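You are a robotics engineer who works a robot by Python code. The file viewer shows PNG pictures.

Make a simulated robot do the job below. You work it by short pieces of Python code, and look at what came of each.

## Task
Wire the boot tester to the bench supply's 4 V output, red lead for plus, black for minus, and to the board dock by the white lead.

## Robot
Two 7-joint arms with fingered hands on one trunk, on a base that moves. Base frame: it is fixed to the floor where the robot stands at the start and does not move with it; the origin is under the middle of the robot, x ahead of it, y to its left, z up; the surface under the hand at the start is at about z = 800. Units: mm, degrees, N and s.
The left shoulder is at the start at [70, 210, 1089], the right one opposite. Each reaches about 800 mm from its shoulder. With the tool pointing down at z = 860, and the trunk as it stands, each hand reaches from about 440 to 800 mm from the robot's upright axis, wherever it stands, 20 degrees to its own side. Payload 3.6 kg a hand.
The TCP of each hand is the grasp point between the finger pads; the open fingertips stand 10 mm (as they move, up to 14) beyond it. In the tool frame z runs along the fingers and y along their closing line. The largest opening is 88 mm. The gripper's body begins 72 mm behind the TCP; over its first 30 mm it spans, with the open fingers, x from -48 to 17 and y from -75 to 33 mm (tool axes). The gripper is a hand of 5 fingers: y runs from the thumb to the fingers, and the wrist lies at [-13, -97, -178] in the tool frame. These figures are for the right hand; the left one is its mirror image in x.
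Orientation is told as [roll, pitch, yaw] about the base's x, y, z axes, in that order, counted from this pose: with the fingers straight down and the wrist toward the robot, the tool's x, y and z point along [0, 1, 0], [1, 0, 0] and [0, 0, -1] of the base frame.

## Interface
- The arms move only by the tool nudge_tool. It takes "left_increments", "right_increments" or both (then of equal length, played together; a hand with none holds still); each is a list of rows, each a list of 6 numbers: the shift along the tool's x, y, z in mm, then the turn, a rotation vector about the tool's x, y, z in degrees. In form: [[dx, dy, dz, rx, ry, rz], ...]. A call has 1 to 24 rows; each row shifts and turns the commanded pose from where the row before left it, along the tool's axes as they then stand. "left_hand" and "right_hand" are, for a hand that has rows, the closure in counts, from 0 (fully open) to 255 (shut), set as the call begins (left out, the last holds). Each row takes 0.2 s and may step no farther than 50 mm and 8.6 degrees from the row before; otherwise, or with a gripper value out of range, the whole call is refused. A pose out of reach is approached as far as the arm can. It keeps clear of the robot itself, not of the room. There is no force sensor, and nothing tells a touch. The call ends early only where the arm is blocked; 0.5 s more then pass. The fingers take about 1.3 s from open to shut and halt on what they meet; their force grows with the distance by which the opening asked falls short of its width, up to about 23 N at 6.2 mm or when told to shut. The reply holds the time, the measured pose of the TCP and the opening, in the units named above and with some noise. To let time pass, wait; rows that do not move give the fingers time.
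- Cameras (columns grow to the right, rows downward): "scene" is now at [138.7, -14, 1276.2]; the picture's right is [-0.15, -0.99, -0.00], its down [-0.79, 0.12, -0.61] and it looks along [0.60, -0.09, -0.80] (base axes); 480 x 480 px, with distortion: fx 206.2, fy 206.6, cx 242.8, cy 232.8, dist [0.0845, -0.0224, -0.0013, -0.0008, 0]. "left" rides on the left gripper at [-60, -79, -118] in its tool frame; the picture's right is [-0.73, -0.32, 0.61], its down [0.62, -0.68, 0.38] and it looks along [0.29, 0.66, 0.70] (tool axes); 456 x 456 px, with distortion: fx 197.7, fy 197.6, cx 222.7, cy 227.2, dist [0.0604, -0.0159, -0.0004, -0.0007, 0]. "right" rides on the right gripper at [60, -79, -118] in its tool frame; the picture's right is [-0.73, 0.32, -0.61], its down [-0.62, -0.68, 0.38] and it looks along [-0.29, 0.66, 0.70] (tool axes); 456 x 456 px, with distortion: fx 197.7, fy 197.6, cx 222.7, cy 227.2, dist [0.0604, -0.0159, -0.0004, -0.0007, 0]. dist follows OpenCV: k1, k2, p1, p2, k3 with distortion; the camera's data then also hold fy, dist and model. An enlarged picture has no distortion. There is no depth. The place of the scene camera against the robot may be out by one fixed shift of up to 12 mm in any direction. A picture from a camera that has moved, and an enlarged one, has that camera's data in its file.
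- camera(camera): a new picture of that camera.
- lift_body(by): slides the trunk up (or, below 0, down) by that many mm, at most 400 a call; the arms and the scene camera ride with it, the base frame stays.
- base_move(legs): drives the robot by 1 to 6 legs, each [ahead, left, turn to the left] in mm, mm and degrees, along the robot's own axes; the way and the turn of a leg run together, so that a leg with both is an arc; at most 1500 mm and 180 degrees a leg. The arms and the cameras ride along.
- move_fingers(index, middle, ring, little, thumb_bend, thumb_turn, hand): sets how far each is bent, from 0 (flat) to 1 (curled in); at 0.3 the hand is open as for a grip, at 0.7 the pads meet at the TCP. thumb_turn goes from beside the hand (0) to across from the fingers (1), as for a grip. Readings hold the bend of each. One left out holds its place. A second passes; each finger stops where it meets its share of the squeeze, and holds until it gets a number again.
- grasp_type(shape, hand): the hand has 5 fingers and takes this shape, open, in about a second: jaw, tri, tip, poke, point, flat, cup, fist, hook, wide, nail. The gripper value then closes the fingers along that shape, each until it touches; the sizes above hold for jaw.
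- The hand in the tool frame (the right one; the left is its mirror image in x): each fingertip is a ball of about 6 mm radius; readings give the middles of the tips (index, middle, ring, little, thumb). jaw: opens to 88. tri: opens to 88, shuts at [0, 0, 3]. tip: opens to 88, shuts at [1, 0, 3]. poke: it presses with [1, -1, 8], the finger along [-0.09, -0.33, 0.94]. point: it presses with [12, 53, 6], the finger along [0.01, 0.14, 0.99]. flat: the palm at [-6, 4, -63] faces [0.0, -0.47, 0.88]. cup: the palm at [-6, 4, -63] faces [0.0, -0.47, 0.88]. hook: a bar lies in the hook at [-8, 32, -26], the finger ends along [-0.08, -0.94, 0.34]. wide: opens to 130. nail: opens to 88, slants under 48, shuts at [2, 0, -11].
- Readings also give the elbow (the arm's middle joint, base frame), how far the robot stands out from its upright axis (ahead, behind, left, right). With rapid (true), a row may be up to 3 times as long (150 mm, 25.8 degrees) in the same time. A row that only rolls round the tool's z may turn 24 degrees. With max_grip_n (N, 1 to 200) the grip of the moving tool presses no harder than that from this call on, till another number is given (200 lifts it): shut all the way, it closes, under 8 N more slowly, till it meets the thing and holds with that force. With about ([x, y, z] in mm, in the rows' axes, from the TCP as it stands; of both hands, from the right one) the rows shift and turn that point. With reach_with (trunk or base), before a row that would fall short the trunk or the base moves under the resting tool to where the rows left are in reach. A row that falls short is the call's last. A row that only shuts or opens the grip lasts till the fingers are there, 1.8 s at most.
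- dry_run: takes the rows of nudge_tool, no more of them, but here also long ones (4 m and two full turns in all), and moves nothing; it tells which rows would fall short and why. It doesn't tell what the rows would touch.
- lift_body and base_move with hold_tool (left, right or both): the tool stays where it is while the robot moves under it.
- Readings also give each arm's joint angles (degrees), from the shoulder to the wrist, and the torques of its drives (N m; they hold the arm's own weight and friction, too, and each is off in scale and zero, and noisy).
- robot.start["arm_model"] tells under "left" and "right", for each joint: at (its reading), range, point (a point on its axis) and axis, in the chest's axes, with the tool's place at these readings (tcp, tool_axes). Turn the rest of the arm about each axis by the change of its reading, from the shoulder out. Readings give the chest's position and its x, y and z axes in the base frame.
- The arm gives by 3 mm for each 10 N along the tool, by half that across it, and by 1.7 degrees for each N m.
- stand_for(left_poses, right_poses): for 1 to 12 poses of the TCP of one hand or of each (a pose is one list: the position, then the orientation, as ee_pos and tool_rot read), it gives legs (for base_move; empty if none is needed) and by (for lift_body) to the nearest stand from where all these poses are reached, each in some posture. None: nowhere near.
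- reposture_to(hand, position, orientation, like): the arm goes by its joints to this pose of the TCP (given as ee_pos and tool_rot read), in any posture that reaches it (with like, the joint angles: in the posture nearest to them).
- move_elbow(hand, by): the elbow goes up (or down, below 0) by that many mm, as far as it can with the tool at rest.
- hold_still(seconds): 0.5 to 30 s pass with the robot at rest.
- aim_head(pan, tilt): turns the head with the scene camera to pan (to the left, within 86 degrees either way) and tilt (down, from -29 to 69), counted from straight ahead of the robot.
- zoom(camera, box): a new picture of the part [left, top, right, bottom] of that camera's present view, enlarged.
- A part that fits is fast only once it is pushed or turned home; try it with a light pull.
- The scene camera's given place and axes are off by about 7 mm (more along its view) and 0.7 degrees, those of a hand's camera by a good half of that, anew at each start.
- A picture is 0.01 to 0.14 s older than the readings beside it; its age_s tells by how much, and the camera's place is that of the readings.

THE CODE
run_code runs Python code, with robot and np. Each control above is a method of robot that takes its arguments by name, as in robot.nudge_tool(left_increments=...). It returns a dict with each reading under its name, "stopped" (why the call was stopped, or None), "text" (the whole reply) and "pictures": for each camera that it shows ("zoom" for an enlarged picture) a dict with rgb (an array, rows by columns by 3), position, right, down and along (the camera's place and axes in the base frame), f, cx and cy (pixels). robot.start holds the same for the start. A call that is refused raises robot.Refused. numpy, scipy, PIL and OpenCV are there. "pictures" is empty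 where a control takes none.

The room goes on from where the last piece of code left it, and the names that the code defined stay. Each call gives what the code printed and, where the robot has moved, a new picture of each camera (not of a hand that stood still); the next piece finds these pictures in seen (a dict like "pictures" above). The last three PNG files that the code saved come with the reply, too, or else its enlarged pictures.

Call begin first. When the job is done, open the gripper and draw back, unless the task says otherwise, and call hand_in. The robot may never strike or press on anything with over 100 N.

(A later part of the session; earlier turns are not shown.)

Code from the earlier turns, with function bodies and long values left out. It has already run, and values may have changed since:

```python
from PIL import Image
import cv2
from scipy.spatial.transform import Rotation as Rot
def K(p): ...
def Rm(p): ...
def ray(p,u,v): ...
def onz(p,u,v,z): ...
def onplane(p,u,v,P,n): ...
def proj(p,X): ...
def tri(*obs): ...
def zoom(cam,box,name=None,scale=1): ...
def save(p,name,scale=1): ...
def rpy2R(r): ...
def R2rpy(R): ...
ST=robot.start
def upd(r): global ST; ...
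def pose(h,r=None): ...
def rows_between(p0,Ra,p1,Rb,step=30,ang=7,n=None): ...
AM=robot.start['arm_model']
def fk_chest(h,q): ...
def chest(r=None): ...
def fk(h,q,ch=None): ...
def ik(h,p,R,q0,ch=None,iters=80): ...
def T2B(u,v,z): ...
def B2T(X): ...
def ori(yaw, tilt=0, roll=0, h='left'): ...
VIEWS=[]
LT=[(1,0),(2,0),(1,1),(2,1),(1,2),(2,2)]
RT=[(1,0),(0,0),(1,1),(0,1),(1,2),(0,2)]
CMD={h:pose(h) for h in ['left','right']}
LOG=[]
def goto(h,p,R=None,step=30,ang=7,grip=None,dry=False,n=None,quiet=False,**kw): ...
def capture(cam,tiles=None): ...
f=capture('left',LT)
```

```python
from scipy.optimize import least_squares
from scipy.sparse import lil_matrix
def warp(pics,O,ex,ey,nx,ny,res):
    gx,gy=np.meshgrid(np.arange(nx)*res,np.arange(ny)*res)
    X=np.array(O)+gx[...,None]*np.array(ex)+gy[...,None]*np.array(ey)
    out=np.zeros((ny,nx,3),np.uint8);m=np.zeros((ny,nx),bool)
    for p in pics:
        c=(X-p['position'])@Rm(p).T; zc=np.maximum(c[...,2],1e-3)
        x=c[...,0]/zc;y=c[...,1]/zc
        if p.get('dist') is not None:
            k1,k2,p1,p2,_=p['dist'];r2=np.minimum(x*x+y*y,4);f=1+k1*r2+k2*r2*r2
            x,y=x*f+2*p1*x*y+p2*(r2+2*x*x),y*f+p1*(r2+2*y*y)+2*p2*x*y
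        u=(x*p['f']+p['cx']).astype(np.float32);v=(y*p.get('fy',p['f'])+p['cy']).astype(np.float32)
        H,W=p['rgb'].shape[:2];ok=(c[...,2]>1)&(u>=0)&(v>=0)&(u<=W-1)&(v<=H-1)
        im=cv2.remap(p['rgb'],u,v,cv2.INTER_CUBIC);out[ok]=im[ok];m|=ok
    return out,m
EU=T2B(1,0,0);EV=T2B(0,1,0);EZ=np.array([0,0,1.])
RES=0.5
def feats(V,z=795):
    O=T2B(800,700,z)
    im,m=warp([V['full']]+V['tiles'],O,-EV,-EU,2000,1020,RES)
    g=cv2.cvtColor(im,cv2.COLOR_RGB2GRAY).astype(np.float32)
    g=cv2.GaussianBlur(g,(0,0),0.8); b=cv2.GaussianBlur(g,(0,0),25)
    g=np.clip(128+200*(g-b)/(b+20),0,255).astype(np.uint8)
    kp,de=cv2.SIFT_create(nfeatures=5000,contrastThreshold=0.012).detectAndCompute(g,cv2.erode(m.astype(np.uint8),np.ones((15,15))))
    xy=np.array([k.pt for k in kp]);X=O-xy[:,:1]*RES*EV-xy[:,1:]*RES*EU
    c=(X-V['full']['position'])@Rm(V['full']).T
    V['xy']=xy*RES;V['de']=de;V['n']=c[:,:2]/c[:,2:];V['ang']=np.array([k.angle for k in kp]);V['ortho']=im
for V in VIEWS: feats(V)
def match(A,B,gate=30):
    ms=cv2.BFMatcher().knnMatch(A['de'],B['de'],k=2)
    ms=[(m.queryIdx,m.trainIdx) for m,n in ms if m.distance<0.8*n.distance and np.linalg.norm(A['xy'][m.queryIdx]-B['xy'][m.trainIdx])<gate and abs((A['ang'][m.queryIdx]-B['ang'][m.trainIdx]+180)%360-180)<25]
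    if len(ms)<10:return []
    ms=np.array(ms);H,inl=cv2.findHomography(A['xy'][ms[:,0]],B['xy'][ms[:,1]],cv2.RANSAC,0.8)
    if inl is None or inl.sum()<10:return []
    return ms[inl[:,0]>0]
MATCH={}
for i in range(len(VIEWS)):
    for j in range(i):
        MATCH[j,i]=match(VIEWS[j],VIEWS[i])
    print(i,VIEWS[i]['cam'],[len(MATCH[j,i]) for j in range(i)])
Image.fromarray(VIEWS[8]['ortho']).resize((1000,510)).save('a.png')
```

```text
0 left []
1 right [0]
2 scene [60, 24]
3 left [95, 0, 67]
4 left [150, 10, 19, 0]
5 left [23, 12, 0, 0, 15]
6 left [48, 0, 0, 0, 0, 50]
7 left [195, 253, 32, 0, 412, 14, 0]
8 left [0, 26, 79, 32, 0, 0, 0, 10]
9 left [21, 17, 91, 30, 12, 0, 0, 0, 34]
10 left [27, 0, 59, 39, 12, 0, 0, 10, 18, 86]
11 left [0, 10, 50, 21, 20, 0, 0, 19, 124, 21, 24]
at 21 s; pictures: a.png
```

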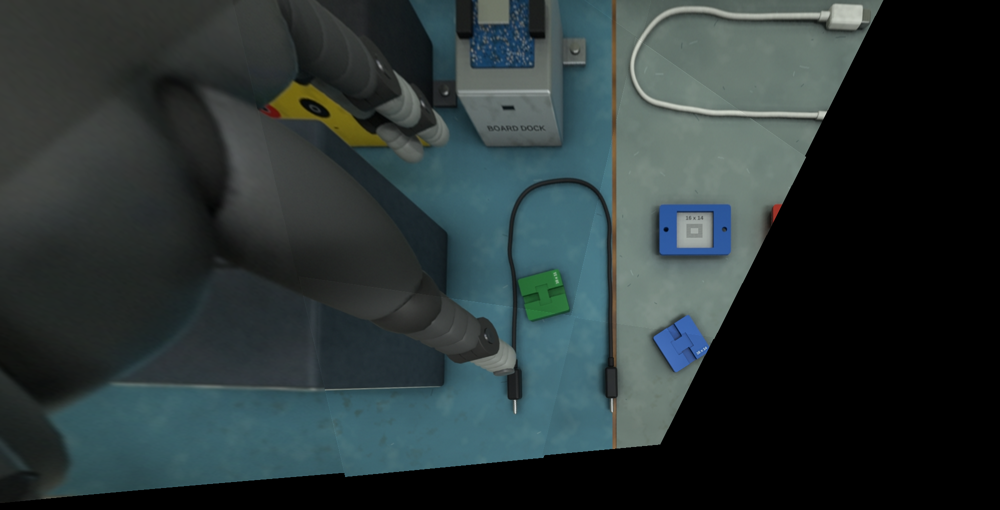

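```python
def build_tracks(idx):
    par={}
    def find(a):
        while par.setdefault(a,a)!=a: par[a]=par[par[a]];a=par[a]
        return a
    for (j,i),ms in MATCH.items():
        if j in idx and i in idx:
            for a,b in ms: par[find((j,a))]=find((i,b))
    tr={}
    for a in list(par): tr.setdefault(find(a),[]).append(a)
    return [t for t in tr.values() if len(set(v for v,_ in t))==len(t)]
HE={c:np.zeros(6) for c in ['left','right','scene']}
def corr(p,he,d=None,piv=None):
    R=Rm(p);o=np.array(p['position'],float)+R.T@he[:3];R=Rot.from_rotvec(np.radians(he[3:])).as_matrix()@R
    if d is not None:
        Q=Rot.from_rotvec(np.radians(d[3:])).as_matrix();o=piv+Q@(o-piv)+d[:3];R=R@Q.T
    return o,R
def BA(idx):
    tr=build_tracks(idx)
    vi=np.array([idx.index(v) for t in tr for v,k in t]);ti=np.array([n for n,t in enumerate(tr) for _ in t])
    nn=np.array([VIEWS[v]['n'][k] for t in tr for v,k in t]);d0=np.c_[nn,np.ones(len(nn))];d0/=np.linalg.norm(d0,axis=1)[:,None]
    cams=['left','right','scene']
    def poses(x):
        out=[]
        for n,v in enumerate(idx):
            V=VIEWS[v];c=cams.index(V['cam'])
            piv=np.array(V['st'][V['cam']+'_ee_pos']) if c<2 else V['full']['position']
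            out.append(corr(V['full'],x[6*c:6*c+6],x[18+6*n:24+6*n],piv))
        return out
    def geo(x):
        ps=poses(x);o=np.array([a for a,b in ps])[vi];R=np.array([b for a,b in ps])[vi]
        d=np.einsum('nji,nj->ni',R,d0);M=np.eye(3)-d[:,:,None]*d[:,None,:]
        A=np.zeros((len(tr),3,3));b=np.zeros((len(tr),3));np.add.at(A,ti,M);np.add.at(b,ti,np.einsum('nij,nj->ni',M,o))
        X=np.linalg.solve(A,b[...,None])[...,0];c=np.einsum('nij,nj->ni',R,X[ti]-o)
        return X,(c[:,:2]/c[:,2:]-nn)*593
    def res(x):
        X,e=geo(x);e=e/0.5;e=e/(1+(e**2).sum(1,keepdims=True)/4)**0.35
        pr=np.r_[x[:12]/np.array([4,4,4,.5,.5,.5]*2),x[12:18]/np.array([10,10,10,.7,.7,.7]),(x[18:].reshape(-1,6)/np.array([1,1,1,.12,.12,.12])).ravel()]
        return np.r_[e.ravel(),pr]
    x0=np.r_[HE['left'],HE['right'],HE['scene'],np.zeros(6*len(idx))]
    s=least_squares(res,x0,method='lm',max_nfev=4000);X,e=geo(s.x)
    cov=np.linalg.inv(s.jac.T@s.jac)
    with np.printoptions(precision=2):
        for c in range(3): print(cams[c],s.x[6*c:6*c+6],np.sqrt(np.diag(cov))[6*c:6*c+6])
        print(s.x[18:].reshape(-1,6))
    print(len(tr),'med err px',np.median(np.linalg.norm(e,axis=1)))
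    for c in range(3):HE[cams[c]]=s.x[6*c:6*c+6].copy()
    for n,(v,(o,R)) in enumerate(zip(idx,poses(s.x))): VIEWS[v]['ba']=(o,R);VIEWS[v]['d']=s.x[18+6*n:24+6*n]
    return X
X=BA(list(range(len(VIEWS))))
print(np.histogram(X[:,2],bins=np.arange(780,815,1.)))
```

```text
left [ 2.85 -2.2   4.44  0.22 -0.11 -0.47] [1.24 1.04 1.96 0.1  0.09 0.13]
right [ 2.68 -2.29 -3.19  0.12  0.2   0.  ] [1.91 1.58 2.2  0.16 0.15 0.17]
scene [ 6.6  -5.36 10.14 -0.56 -0.1  -0.42] [1.57 2.07 2.21 0.14 0.17 0.17]
[[-0.2   1.1  -0.11 -0.04 -0.15  0.01]
 [ 0.02  0.02  0.3   0.01  0.02 -0.  ]
 [ 0.12 -0.05 -0.02  0.01 -0.01 -0.01]
 [-0.38  1.1   0.32  0.01 -0.01 -0.08]
 [-0.06 -0.46 -0.81 -0.04  0.07 -0.05]
 [-0.53 -0.23  0.48 -0.07  0.01 -0.08]
 [-0.14 -0.5   0.13 -0.01  0.13  0.14]
 [ 0.21 -1.06  0.67  0.04  0.06  0.05]
 [ 0.41 -0.01 -0.09  0.03 -0.05  0.01]
 [-0.02 -0.94 -0.69 -0.03  0.14  0.41]
 [ 0.39 -0.6  -0.24  0.05 -0.12 -0.31]
 [ 0.19  1.6   0.07  0.11 -0.04 -0.09]]
1308 med err px 0.09793727448041843
(array([  0,   0,   0,   0,   0,   0,   0,   0,   0,   0,   0,   0,   1,
         1,   0,   0,   2,   2,  24, 150,  65,  15,   3,   5,   6,   7,
         5,  29,  22,  37,   3,   4,   0,   0]), array([780., 781., 782., 783., 784., 785., 786., 787., 788., 789., 790.,
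       791., 792., 793., 794., 795., 796., 797., 798., 799., 800., 801.,
       802., 803., 804., 805., 806., 807., 808., 809., 810., 811., 812.,
       813., 814.]))
at 21 s; pictures: none, as the robot has not moved
```

```python
def setpose(p,o,R):
    q=dict(p);q['position']=o;q['right'],q['down'],q['along']=R;return q
def vp(v):
    V=VIEWS[v];return [setpose(p,*V['ba']) for p in [V['full']]+V['tiles']]
def grid(im,x0,y0,dx,dy,stepmm=20):
    im=im.copy();H,W=im.shape[:2]
    for val in np.arange(-2000,2000,stepmm):
        i=(val-x0)/dx
        if 0<=i<W: cv2.line(im,(int(round(i)),0),(int(round(i)),7),(255,255,0),1);cv2.putText(im,str(val),(int(i)-12,19),0,0.35,(255,255,0),1)
        j=(val-y0)/dy
        if 0<=j<H: cv2.line(im,(0,int(round(j))),(7,int(round(j))),(255,255,0),1);cv2.putText(im,str(val),(9,int(j)+4),0,0.35,(255,255,0),1)
    return im
def face(pics,u,v0,v1,z0,z1,res=0.25,st=20):
    im,m=warp(pics,T2B(u,v1,z1),-EV,-EZ,int((v1-v0)/res),int((z1-z0)/res),res);return grid(im,v1,z1,-res,-res,st)
def top(pics,z,u0,u1,v0,v1,res=0.5,st=20):
    im,m=warp(pics,T2B(u1,v1,z),-EV,-EU,int((v1-v0)/res),int((u1-u0)/res),res);return grid(im,v1,u1,-res,-res,st)
def sv(a,n): Image.fromarray(a).save(n)
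sv(np.vstack([face(vp(v),655,150,440,795,875,0.3) for v in [5,6,7]]),'a.png')
sv(np.vstack([face(vp(v),410,240,480,795,915,0.3) for v in [2,10]]),'b.png')
sv(top(vp(5),804,520,800,240,700,0.5),'c.png')
```

```text
at 21 s; pictures: a.png, b.png, c.png
```

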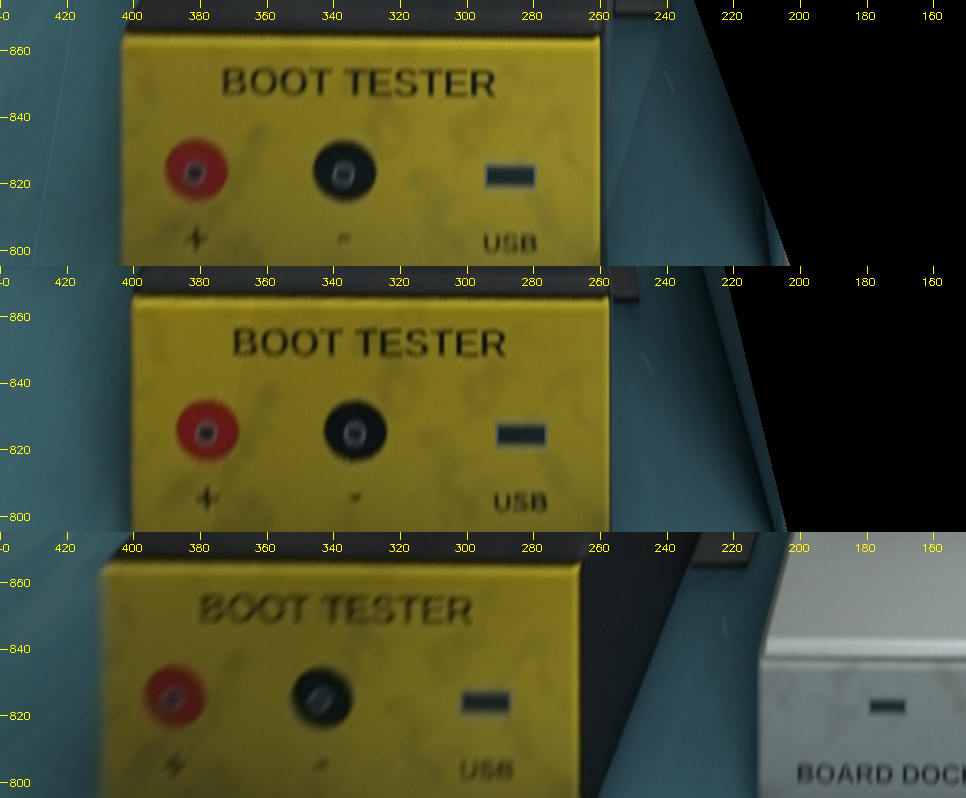

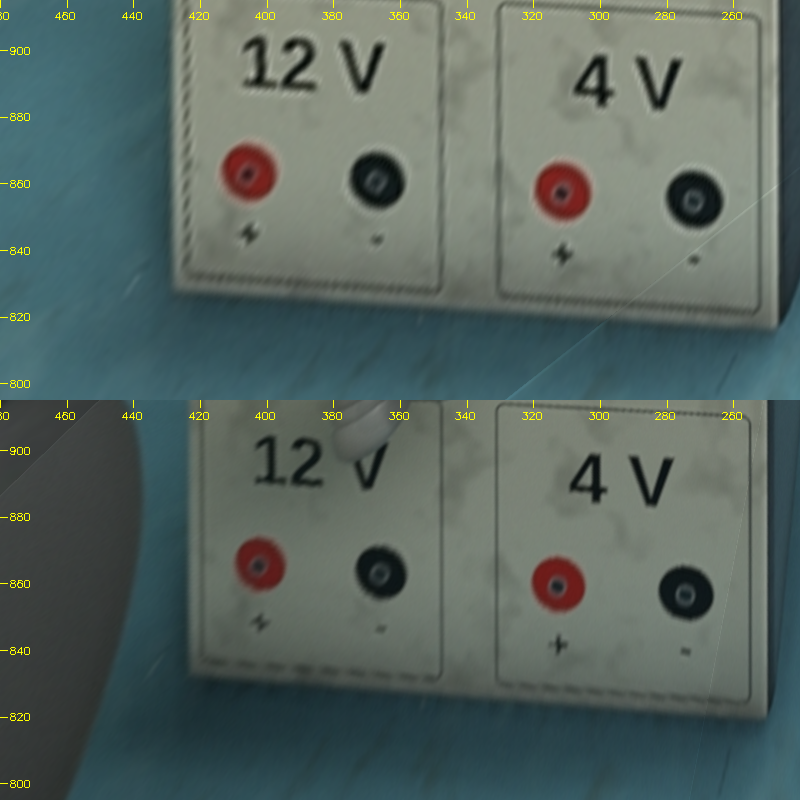

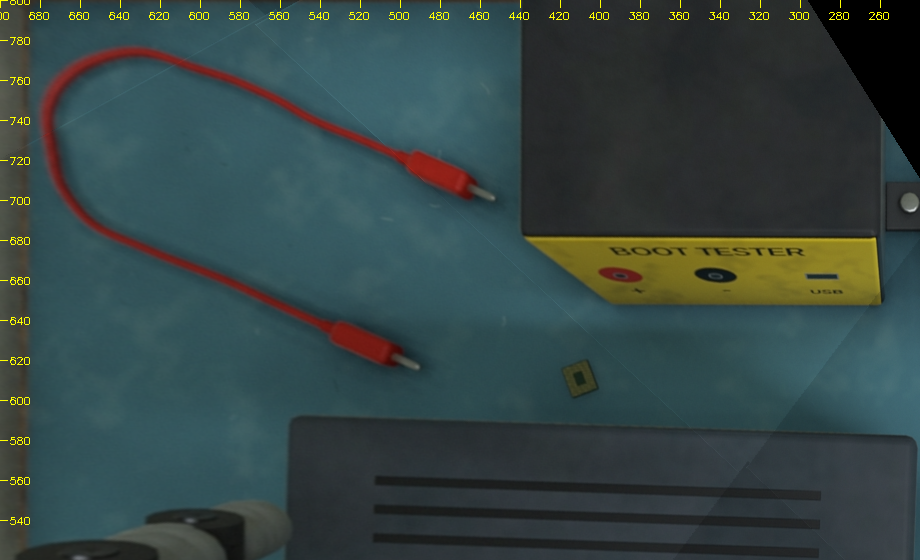

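```python
def tri_pts(*obs):
    A=np.zeros((3,3));b=np.zeros(3);rs=[]
    for o,X in obs:
        d=(X-o)/np.linalg.norm(X-o);M=np.eye(3)-np.outer(d,d);A+=M;b+=M@o;rs.append((o,M))
    X=np.linalg.solve(A,b);return X,np.array([np.linalg.norm(M@(X-o)) for o,M in rs])
def fa(v,row,x,y): return VIEWS[v]['ba'][0],T2B(655,440-0.3*x,875-0.3*(y-266*row))
def fb(v,row,x,y): return VIEWS[v]['ba'][0],T2B(410,480-0.3*x,915-0.3*(y-400*row))
for nm,pts in dict(tred=[(195,173),(206,433),(173,699)],tblk=[(343,174),(354,434),(320,700)],tusb=[(510,176),(521,435),(485,702)],TL=[(123,37),(133,297),(102,563)],TR=[(600,37),(609,297),(579,564)]).items():
    X,e=tri_pts(*[fa(v,k,*pts[k]) for k,v in enumerate([5,6,7])]);print(nm,B2T(X),e)
for nm,pts in dict(r12=[(247,174),(259,566)],b12=[(376,181),(380,574)],r4=[(562,193),(557,586)],b4=[(694,201),(685,595)],BR=[(778,328),(768,717)],BL=[(172,292),(190,675)]).items():
    X,e=tri_pts(*[fb(v,k,*pts[k]) for k,v in enumerate([2,10])]);print(nm,B2T(X),e)
sv(np.vstack([top(vp(v),900,380,600,200,480,0.5) for v in [4,6]]),'a.png')
sv(np.vstack([face(vp(v),650,120,230,795,860,0.25) for v in [7,8,11]]),'b.png')
sv(top(vp(8),803,380,800,-200,260,0.5),'c.png')
```

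```text
tred [648.2 373.9 840.8] [0.1 0.1 0.1]
tblk [647.9 331.9 841.3] [0.  0.1 0.1]
tusb [647.4 284.6 842.1] [0. 0. 0.]
TL [648.7 395.  878.4] [0.2 0.1 0.1]
TR [648.6 259.4 878.6] [0.1 0.1 0. ]
r12 [423.8 423.1 839.4] [0.1 0.1]
b12 [420.1 378.1 843.6] [0.1 0.1]
r4 [419.9 320.2 840.1] [0. 0.]
b4 [418.2 277.8 840.5] [0. 0.]
BR [417.1 251.  803.5] [0.1 0.1]
BL [425.2 448.6 799.7] [0. 0.]
at 21 s; pictures: a.png, b.png, c.png
```

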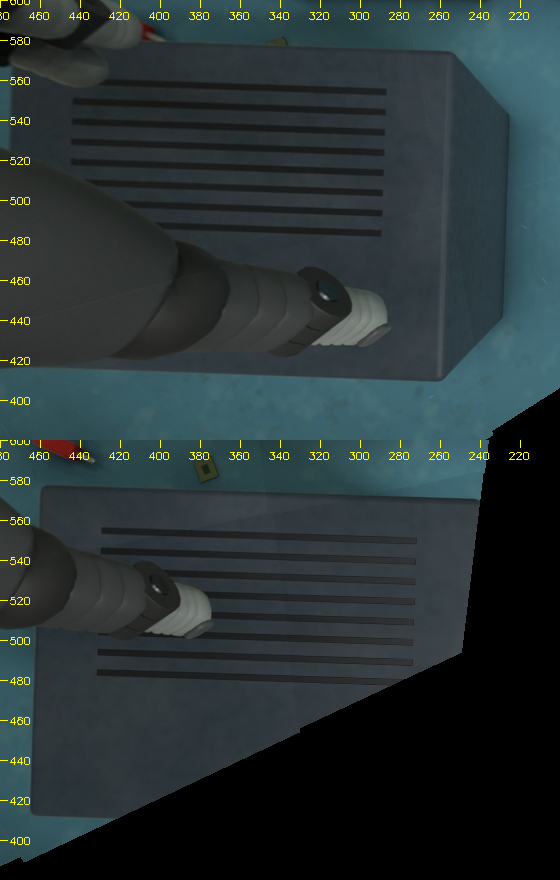

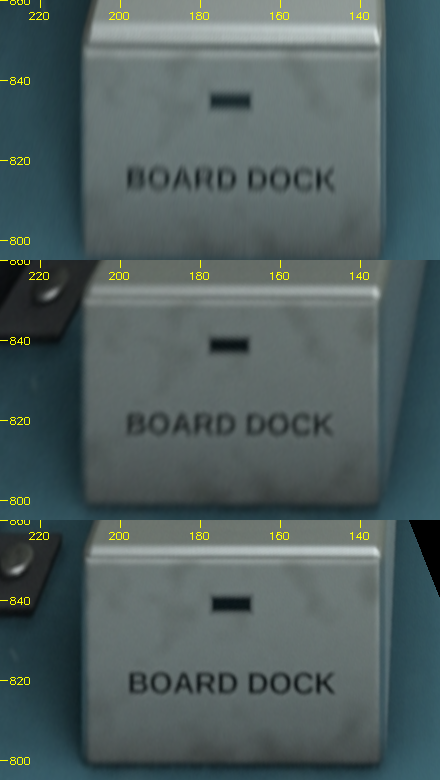

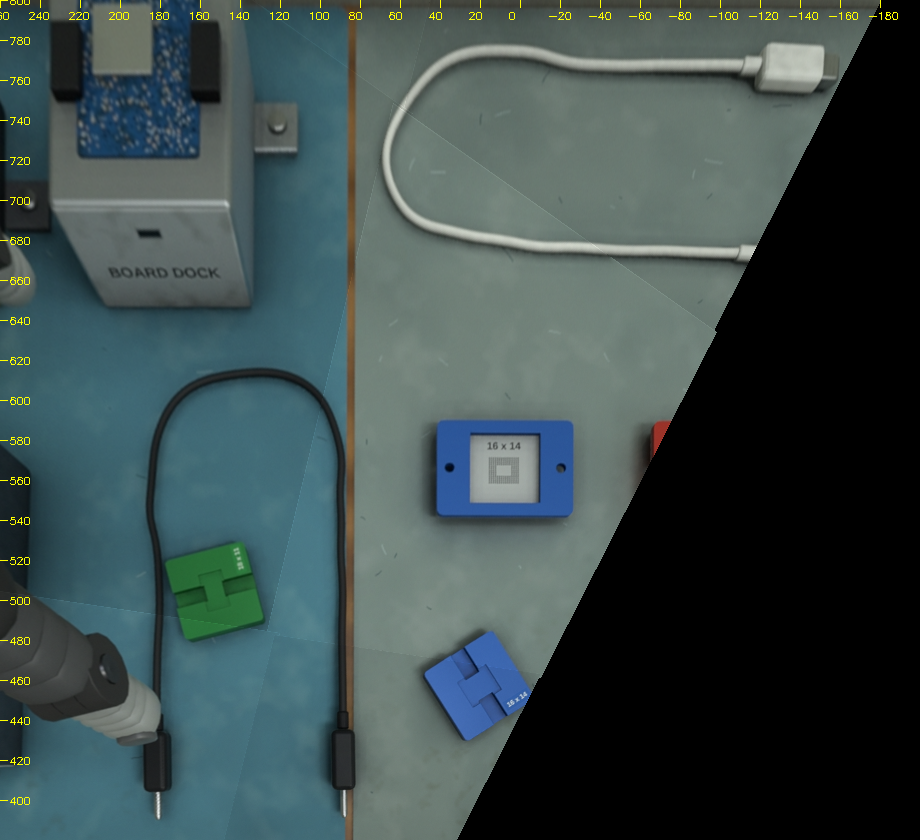

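```python
def ft(v,row,x,y): return VIEWS[v]['ba'][0],T2B(600-0.5*(y-440*row),480-0.5*x,900)
for nm,pts in dict(s1=[(386,91),(416,540)],s2=[(72,101),(101,550)]).items():
    X,e=tri_pts(*[ft(v,k,*pts[k]) for k,v in enumerate([4,6])]);print(nm,B2T(X),e)
ZT=X[2]
def fc(v,row,x,y): return VIEWS[v]['ba'][0],T2B(650,230-0.25*x,860-0.25*(y-260*row))
pts=[(230.5,101.5),(229,345.5),(231.5,604.5)]
X,e=tri_pts(*[fc(v,k,*pts[k]) for k,v in enumerate([7,8,11])]);print('dock',B2T(X),e)
sv(top(vp(6),ZT,400,600,220,480,0.4),'a.png')
red=np.array([(405,158),(330,130),(250,90),(170,58),(125,51),(75,68),(48,110),(52,170),(85,220),(150,252),(250,292),(330,328)])*0.5
blk=np.array([(158,732),(158,600),(150,500),(160,425),(200,383),(270,372),(320,400),(342,460),(343,730)])*0.5
wh=np.array([(758,66),(600,65),(490,50),(430,75),(387,150),(400,205),(440,230),(560,247),(758,253)])*0.5
for a in (red,blk,wh):print(np.linalg.norm(np.diff(a,axis=0),axis=1).sum())
sv(top(vp(9),803,560,800,-300,0,0.4),'b.png')
```

```text
s1 [547.4 275.  925.2] [0. 0.]
s2 [543.1 415.1 924.6] [0.1 0.1]
dock [647.  171.6 841.8] [0. 0. 0.]
395.9326437203294
414.02823127198576
421.7239716834646
at 21 s; pictures: a.png, b.png
```

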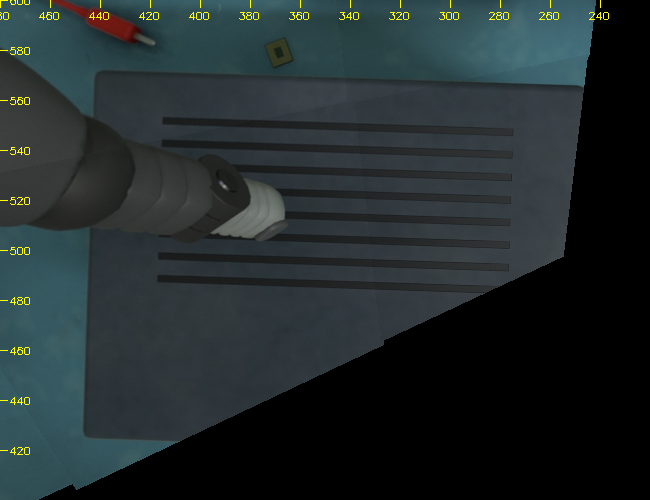

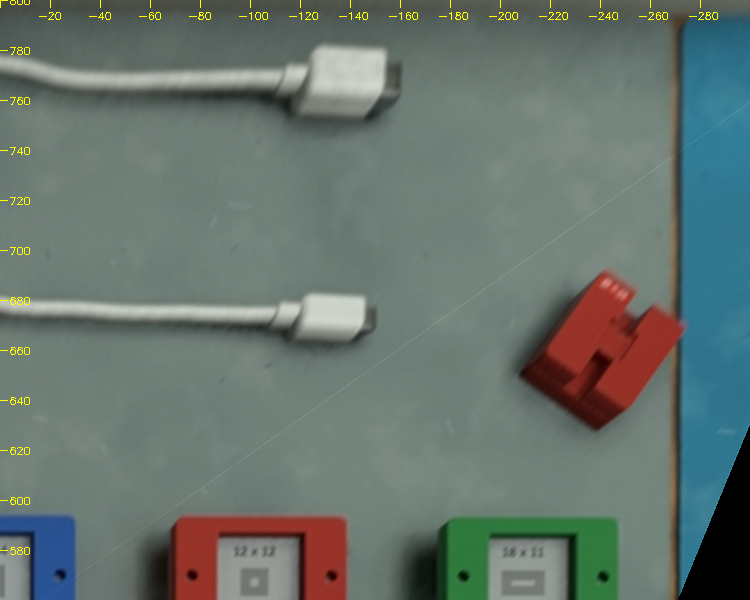

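```python
def snap(cam,box=None):
    p=robot.camera(camera=cam)['pictures'][cam] if box is None else zoom(cam,box)
    return setpose(p,*corr(p,HE[cam]))
def zat(cam,X,half=38,full=None):
    f=full or snap(cam);W=f['rgb'].shape[0];u,v=proj(f,X)[0]
    u=int(np.clip(u,half,W-half));v=int(np.clip(v,half,W-half));return snap(cam,[u-half,v-half,u+half,v+half])
def grip(h,c,**kw):
    r=upd(robot.nudge_tool(**{h+'_increments':[[0]*6],h+'_hand':int(c)},**kw));print(c,'gap',r[h+'_finger_gap'],r[h+'_fingertips'],r[h+'_bend']);return r
goto('left',[520,60,1100],rpy2R([0,-10,5]))
for c in [100,160,190,220]: grip('left',c)
upd(robot.aim_head(pan=8,tilt=20))
p,R=CMD['left'];s=zat('scene',p-45*R[:,2],45)
print('cam in tool',R.T@(s['position']-p))
im,m=warp([s],p+R@np.array([70,20,-130]),-R[:,0],R[:,2],600,750,0.2);sv(grid(im,70,-130,-.2,.2,10),'a.png')
save(snap('left',[150,180,300,330]),'b.png')
```

```text
left at [ 448.6  268.6 1100.2] err [-1.1  0.7  0.2] ang [ 0.2 -0.2 -0.5] fk-cmd [-4.   0.5  3.1] gap 86.1 q [144.9, 24.2, -121.5, 110.0, 86.6, -64.5, 87.9] elb [ 100.4  387.9 1319.8]
100 gap 53.4 [[-6.7, 33.6, 3.2], [6.1, 33.1, 3.3], [20.4, -5.9, -46.6], [30.9, -7.3, -50.6], [0.0, -33.2, 2.2]] [0.46, 0.45, 0.95, 0.96, 0.46, 0.99]
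160 gap 33.3 [[-6.8, 22.3, 3.4], [7.4, 21.8, 3.4], [21.6, -4.7, -46.1], [31.5, -6.5, -52.0], [0.4, -23.0, 2.3]] [0.55, 0.56, 0.95, 0.97, 0.54, 1.0]
190 gap 20.0 [[-6.4, 16.3, 4.1], [7.1, 16.3, 3.3], [21.4, -5.8, -47.7], [31.5, -6.5, -52.0], [1.0, -15.1, 2.4]] [0.61, 0.62, 0.95, 0.96, 0.61, 1.0]
220 gap 11.6 [[-7.4, 11.7, 2.9], [6.9, 12.3, 3.3], [21.4, -5.8, -47.7], [29.8, -6.9, -52.2], [-0.3, -11.2, 1.8]] [0.65, 0.64, 0.95, 0.96, 0.65, 1.0]
cam in tool [ -20.5 -300.9 -292.6]
at 29 s; pictures: scene, left, a.png, b.png
```

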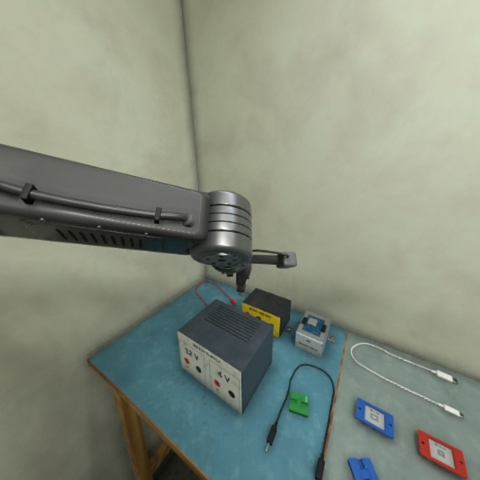

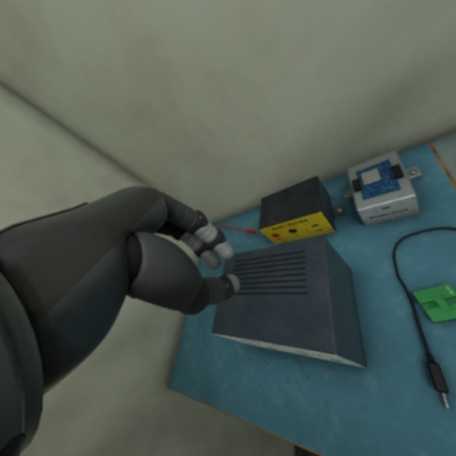

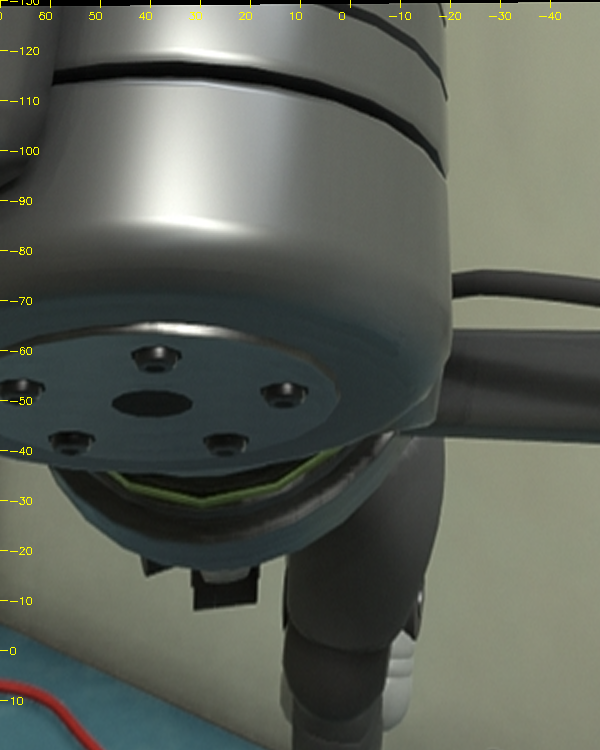

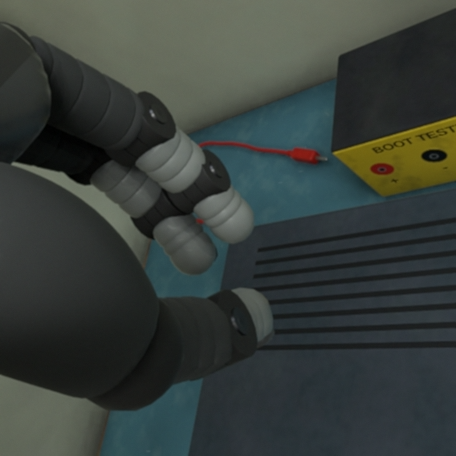

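```python
CAMO={'left':np.array([-60,-79,-118.]),'right':np.array([60,-79,-118.])}
upd(robot.grasp_type(shape='fist',hand='right'))
upd(robot.aim_head(pan=-10,tilt=45))
print(goto('left',T2B(520,350,1010),ori(85),dry=True))
Rr=ori(85,0,30,'right');pr=T2B(500,20,1040)-Rr@CAMO['right']
print(B2T(pr),goto('right',pr,Rr,dry=True))
Rr1=ori(40,0,10,'right');pr1=T2B(480,-60,1000)
print(goto('right',pr1,Rr1,dry=True))
```

```text
every row is in reach
left fingertips at the last pose, as now bent (base frame): [[629.0, 113.0, 1008.0], [616.0, 120.0, 1007.0], [595.0, 111.0, 1058.0], [586.0, 115.0, 1063.0], [610.0, 95.0, 1009.0]]
[570.9 141.7 977.3] right hand would fall short: row 11 (row 11: joint 1, 5 at its end (1 is at the shoulder); short by 6.0 mm and 1.0 degrees; another posture of the arm reaches the last pose; with reach_with the robot looks for a place from which the rows are in reach)
right fingertips at the last pose, as now bent (base frame): [[562.0, -127.0, 1017.0], [572.0, -133.0, 1016.0], [581.0, -143.0, 1019.0], [589.0, -150.0, 1021.0], [567.0, -92.0, 999.0]]
every row is in reach
right fingertips at the last pose, as now bent (base frame): [[400.0, -251.0, 1048.0], [402.0, -262.0, 1046.0], [403.0, -276.0, 1051.0], [404.0, -286.0, 1054.0], [420.0, -231.0, 1019.0]]
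at 32 s; pictures: scene, right
```

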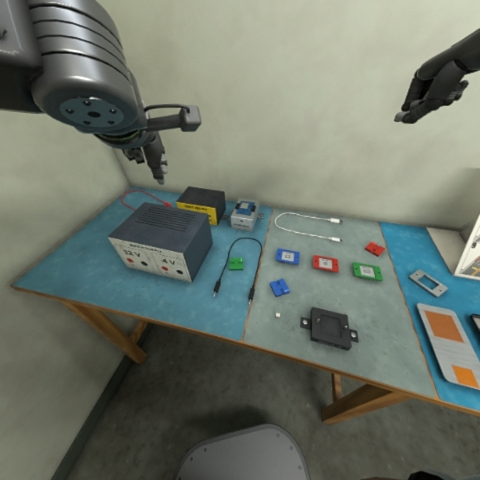

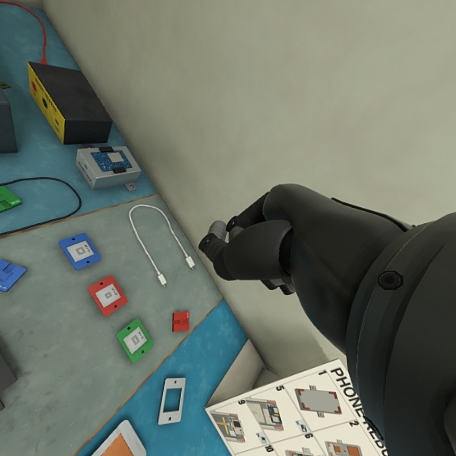

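```python
goto('left',T2B(520,350,1010),ori(85))
goto('right',T2B(540,-200,1000),ori(0,0,0,'right'));f=capture('right',RT);save(f,'a.png')
goto('right',pr1,Rr1);f=capture('right',RT);save(f,'b.png')
rng=np.random.default_rng(0)
def iks(h,p,R,ch=None,n=15,show=True):
    rg=np.array(AM[h]['range']);out=[]
    for i in range(n):
        q,e,m=ik(h,p,R,rng.uniform(rg[:,0],rg[:,1])*0.7+0.3*rg.mean(1),ch)
        if e<0.5 and not any(np.abs(q-o[0]).max()<15 for o in out): out.append((q,m))
    out.sort(key=lambda a:-a[1])
    if show:
        for q,m in out: print(q,'margin %.0f'%m,'elbow',B2T(fk(h,q,ch)[2][3]))
    return out
iks('right',pr,Rr);
```

```text
left at [ 519.3  348.3 1012.5] err [-0.7 -1.7  2.5] ang [0.4 0.1 0. ] fk-cmd [-3.  -1.3  4.3] gap 11.9 q [127.8, 1.0, -138.7, 68.1, 109.0, -81.4, 109.4] elb [ 218.9  312.9 1262.3]
right at [ 540.8 -199.7 1001. ] err [0.8 0.3 1. ] ang [0.1 0.  0. ] fk-cmd [-1.7  0.1  1. ] gap 0.1 q [24.9, 112.1, -17.2, 129.5, 78.3, -64.6, 63.8] elb [ 248.8 -431.1 1197.9]
right at [ 479.9  -58.6 1000.4] err [-0.1  1.4  0.4] ang [-0.  -0.1 -0.2] fk-cmd [-2.1  0.   0.7] gap 0.1 q [5.3, 102.6, 7.6, 142.4, 74.0, -52.4, 49.1] elb [ 292.2 -426.7 1160. ]
[ 86.5  53.8 -86.1  97.5 121.6 -29.5 -36.9] margin 42 elbow [ 431.4 -290.  1077.2]
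[ 55.4  43.2 -40.8  97.5  92.9 -52.6 -26.1] margin 28 elbow [ 419.9 -257.7  971.5]
[ 111.4   50.1 -120.5   97.4  -15.1   19.3  110.9] margin 27 elbow [ 428.8 -279.1 1152.7]
[-54.9 138.3  37.8  97.5  32.2  21.4  72.5] margin 9 elbow [ 420.7 -251.3 1207.3]
[ 125.6   41.1 -143.2   97.5 -145.7  -21.8 -109. ] margin 4 elbow [ 420.1 -249.5 1210. ]
at 39 s; pictures: scene, right, left, a.png, b.png
```

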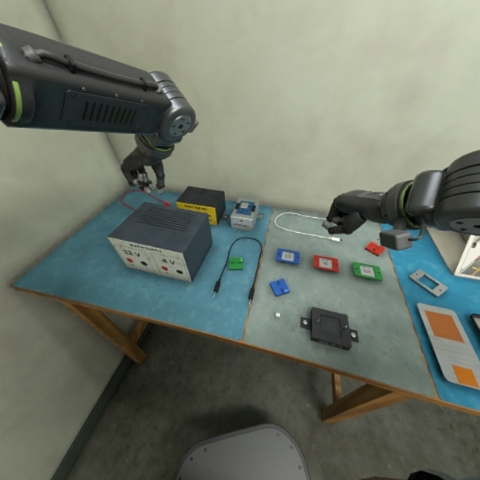

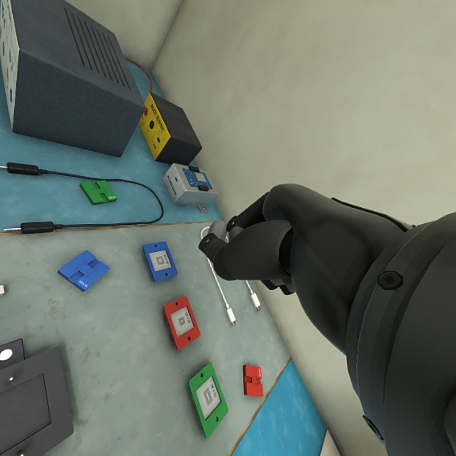

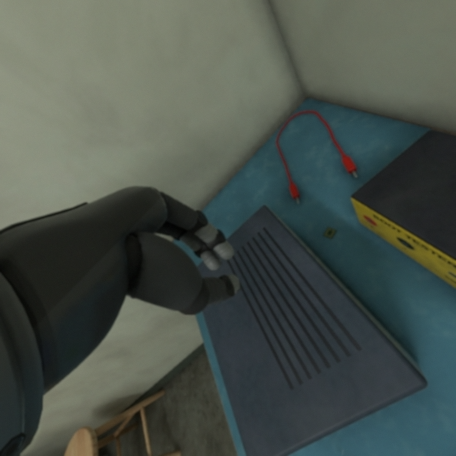

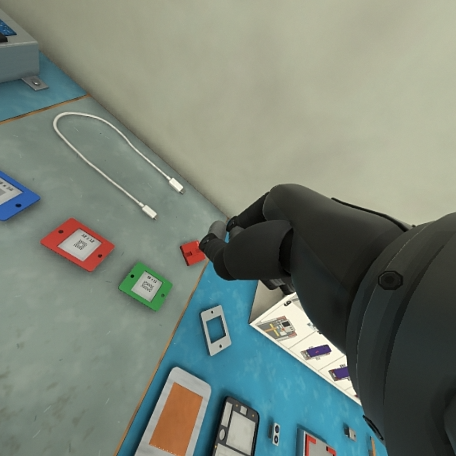

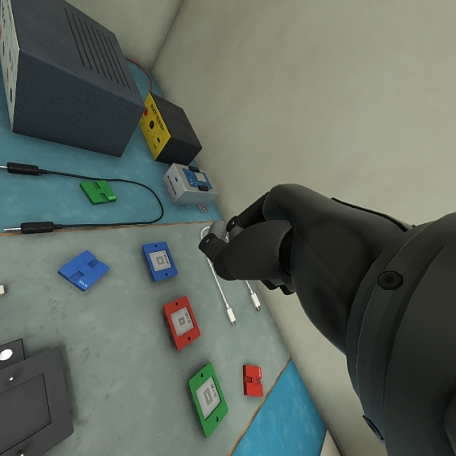

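```python
def repost(h,p,R,like):
    r=upd(robot.reposture_to(hand=h,position=[float(x) for x in p],orientation=[float(x) for x in R2rpy(R)],like=[float(x) for x in like]))
    CMD[h]=(np.array(p,float),R);p1,R1=pose(h)
    print(h,'reposture',B2T(p1),'err',B2T(p1-p),r[h+'_joint angles'],'elb',B2T(r[h+'_elbow']),r['stopped']);return r
def jpath(h,q0,q1,ch=None):
    for t in np.linspace(0,1,6):
        p,R,pts=fk(h,np.array(q0)*(1-t)+np.array(q1)*t,ch);print(B2T(p),'elb',B2T(pts[3]),'wr',B2T(pts[5]))
Rm1=ori(65,0,25,'right');pm1=T2B(520,0,1020)
q,e,m=ik('right',pm1,Rm1,[70,60,-70,120,110,-35,-20]);print(q,e,m)
jpath('right',ST['right_joint angles'],q)
```

```text
[ 79.5  82.7 -67.9 127.6  89.8 -38.3   7. ] 3.082316469284414e-13 16.396039865919988
[ 477.9  -60.  1000.7] elb [ 293.2 -426.9 1160.7] wr [ 388.1 -150.1 1158.8]
[ 490.2  -65.3 1003.4] elb [ 286.6 -435.7 1137.3] wr [ 403.9 -168.3 1155.4]
[ 500.   -59.8 1005.4] elb [ 289.2 -437.5 1114.3] wr [ 419.3 -177.8 1149.4]
[ 507.8  -44.9 1008.4] elb [ 299.9 -433.  1096. ] wr [ 434.6 -177.6 1143.3]
[ 514.2  -23.6 1013.2] elb [ 316.2 -423.5 1086. ] wr [ 449.3 -168.5 1139.6]
[ 520.   -0. 1020.] elb [ 334.7 -410.7 1086.4] wr [ 462.5 -153.  1140.2]
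at 39 s; pictures: none, as the robot has not moved
```

```python
repost('right',pm1,Rm1,q);f=capture('right',RT);save(f,'c.png')
goto('right',pr,Rr);f=capture('right',RT)
p,R=pose('left');s=zat('right',p-45*R[:,2],60)
print('cam in tool',R.T@(s['position']-p))
im,m=warp([s],p+R@np.array([70,20,-130]),-R[:,0],R[:,2],600,750,0.2);sv(grid(im,70,-130,-.2,.2,10),'a.png')
```

```text
right reposture [ 520.4   -0.5 1019.3] err [ 0.4 -0.5 -0.7] [68.4, 82.6, -57.0, 128.3, 88.7, -38.7, 7.0] elb [ 331.9 -407.9 1085.5] None
right at [571.  141.1 978.1] err [ 0.2 -0.6  0.8] ang [0.  0.3 0.2] fk-cmd [-2.   0.3  3.2] gap 0.1 q [65.8, 50.1, -58.2, 98.0, 103.2, -41.8, -28.5] elb [ 425.7 -281.2 1024.3]
cam in tool [ -11.5 -333.8  -34.9]
at 43 s; pictures: scene, right, c.png, a.png
```

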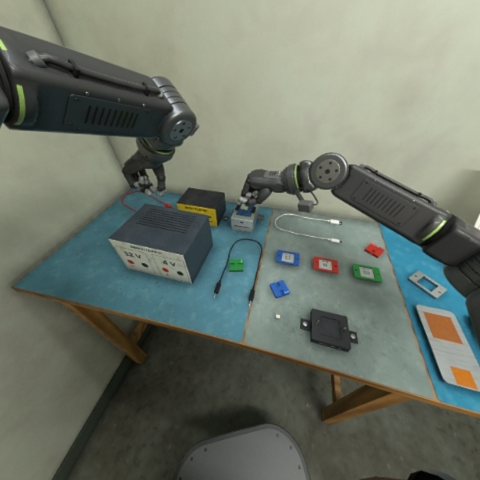

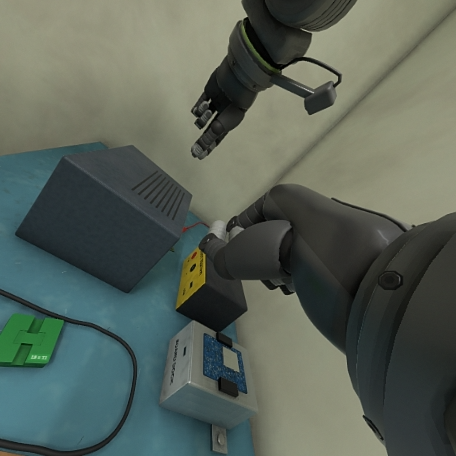

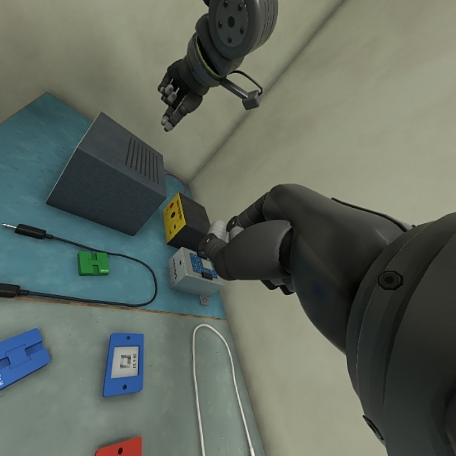

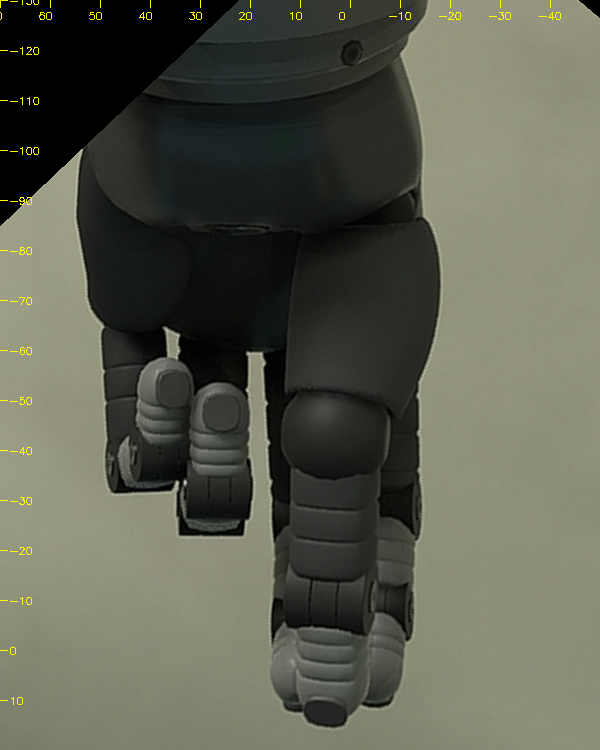

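```python
save(zat('right',T2B(647,171.6,842),38),'a.png')
goto('right',T2B(560,170,940),ori(45,0,10,'right'));f=capture('right',RT)
save(zat('right',T2B(647,284.6,842),38),'b.png')
save(zat('right',T2B(647,171.6,842),38),'c.png')
```

```text
right at [559.3 169.4 939.9] err [-0.7 -0.6 -0.1] ang [-0.1  0.3  0. ] fk-cmd [-3.9 -1.   1.4] gap 0.1 q [76.6, 38.6, -72.0, 107.4, 48.8, -69.0, 48.4] elb [ 447.8 -215.7 1042. ]
at 44 s; pictures: scene, right, a.png, b.png, c.png
```

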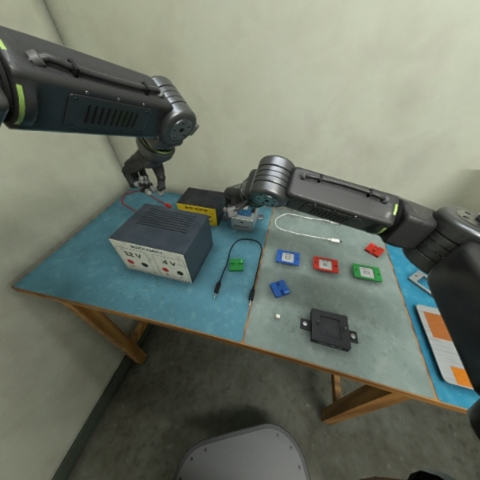

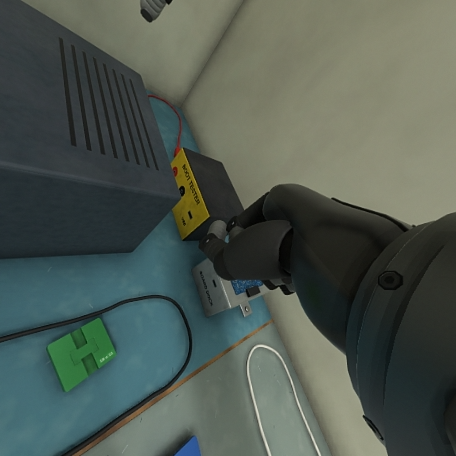

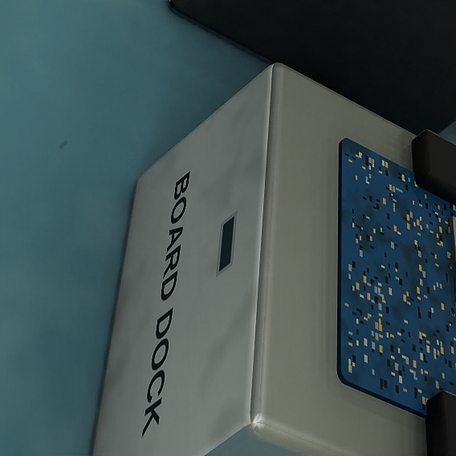

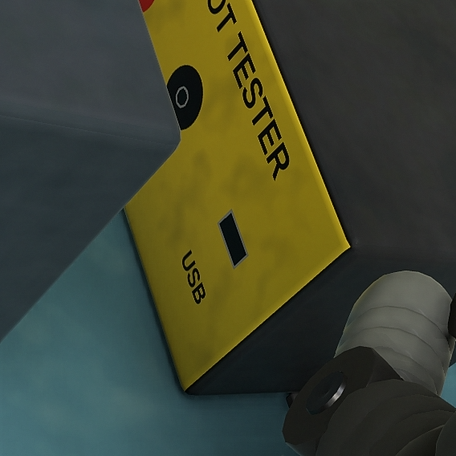

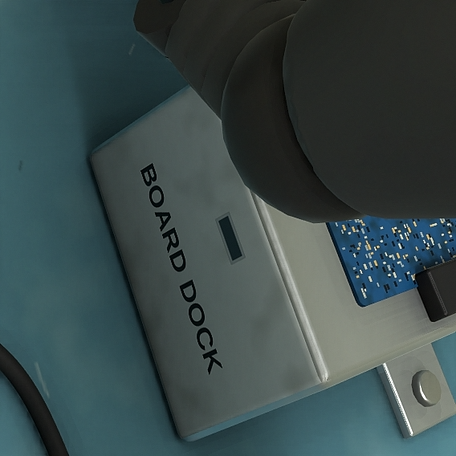

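```python
goto('right',T2B(560,-20,960),ori(20,0,0,'right'))
goto('right',T2B(660,-230,900),ori(20,0,0,'right'));f=capture('right',RT)
W1=[zat('right',T2B(673,-135,805),38),zat('right',T2B(767,-140,805),38)]
sv(np.hstack([w['rgb'] for w in W1]),'a.png')
goto('right',T2B(680,-190,880),ori(75,0,15,'right'));f=capture('right',RT)
W2=[zat('right',T2B(673,-135,805),38),zat('right',T2B(767,-140,805),38)]
sv(np.hstack([w['rgb'] for w in W2]),'b.png')
```

```text
right at [559.6 -20.2 960. ] err [-0.4 -0.2  0. ] ang [0.2 0.2 0.1] fk-cmd [-3.5 -0.8  0.2] gap 0.1 q [99.9, 66.3, -92.7, 122.9, 64.0, -75.5, 64.2] elb [ 394.  -349.3 1118.7]
right at [ 657.6 -229.8  901.4] err [-2.4  0.2  1.4] ang [0.2 0.2 0.2] fk-cmd [-2.8 -0.8  2. ] gap 0.1 q [90.1, 86.9, -91.5, 98.5, 78.2, -53.2, 19.8] elb [ 316.2 -422.  1088.6]
right at [ 680.1 -190.   879.8] err [ 0.1 -0.  -0.2] ang [-0.1  0.1  0.2] fk-cmd [-1.4  0.7  2.8] gap 0.1 q [78.7, 74.0, -87.1, 66.1, 141.4, -60.3, -77.2] elb [ 366.5 -381.3 1073. ]
at 51 s; pictures: scene, right, a.png, b.png
```

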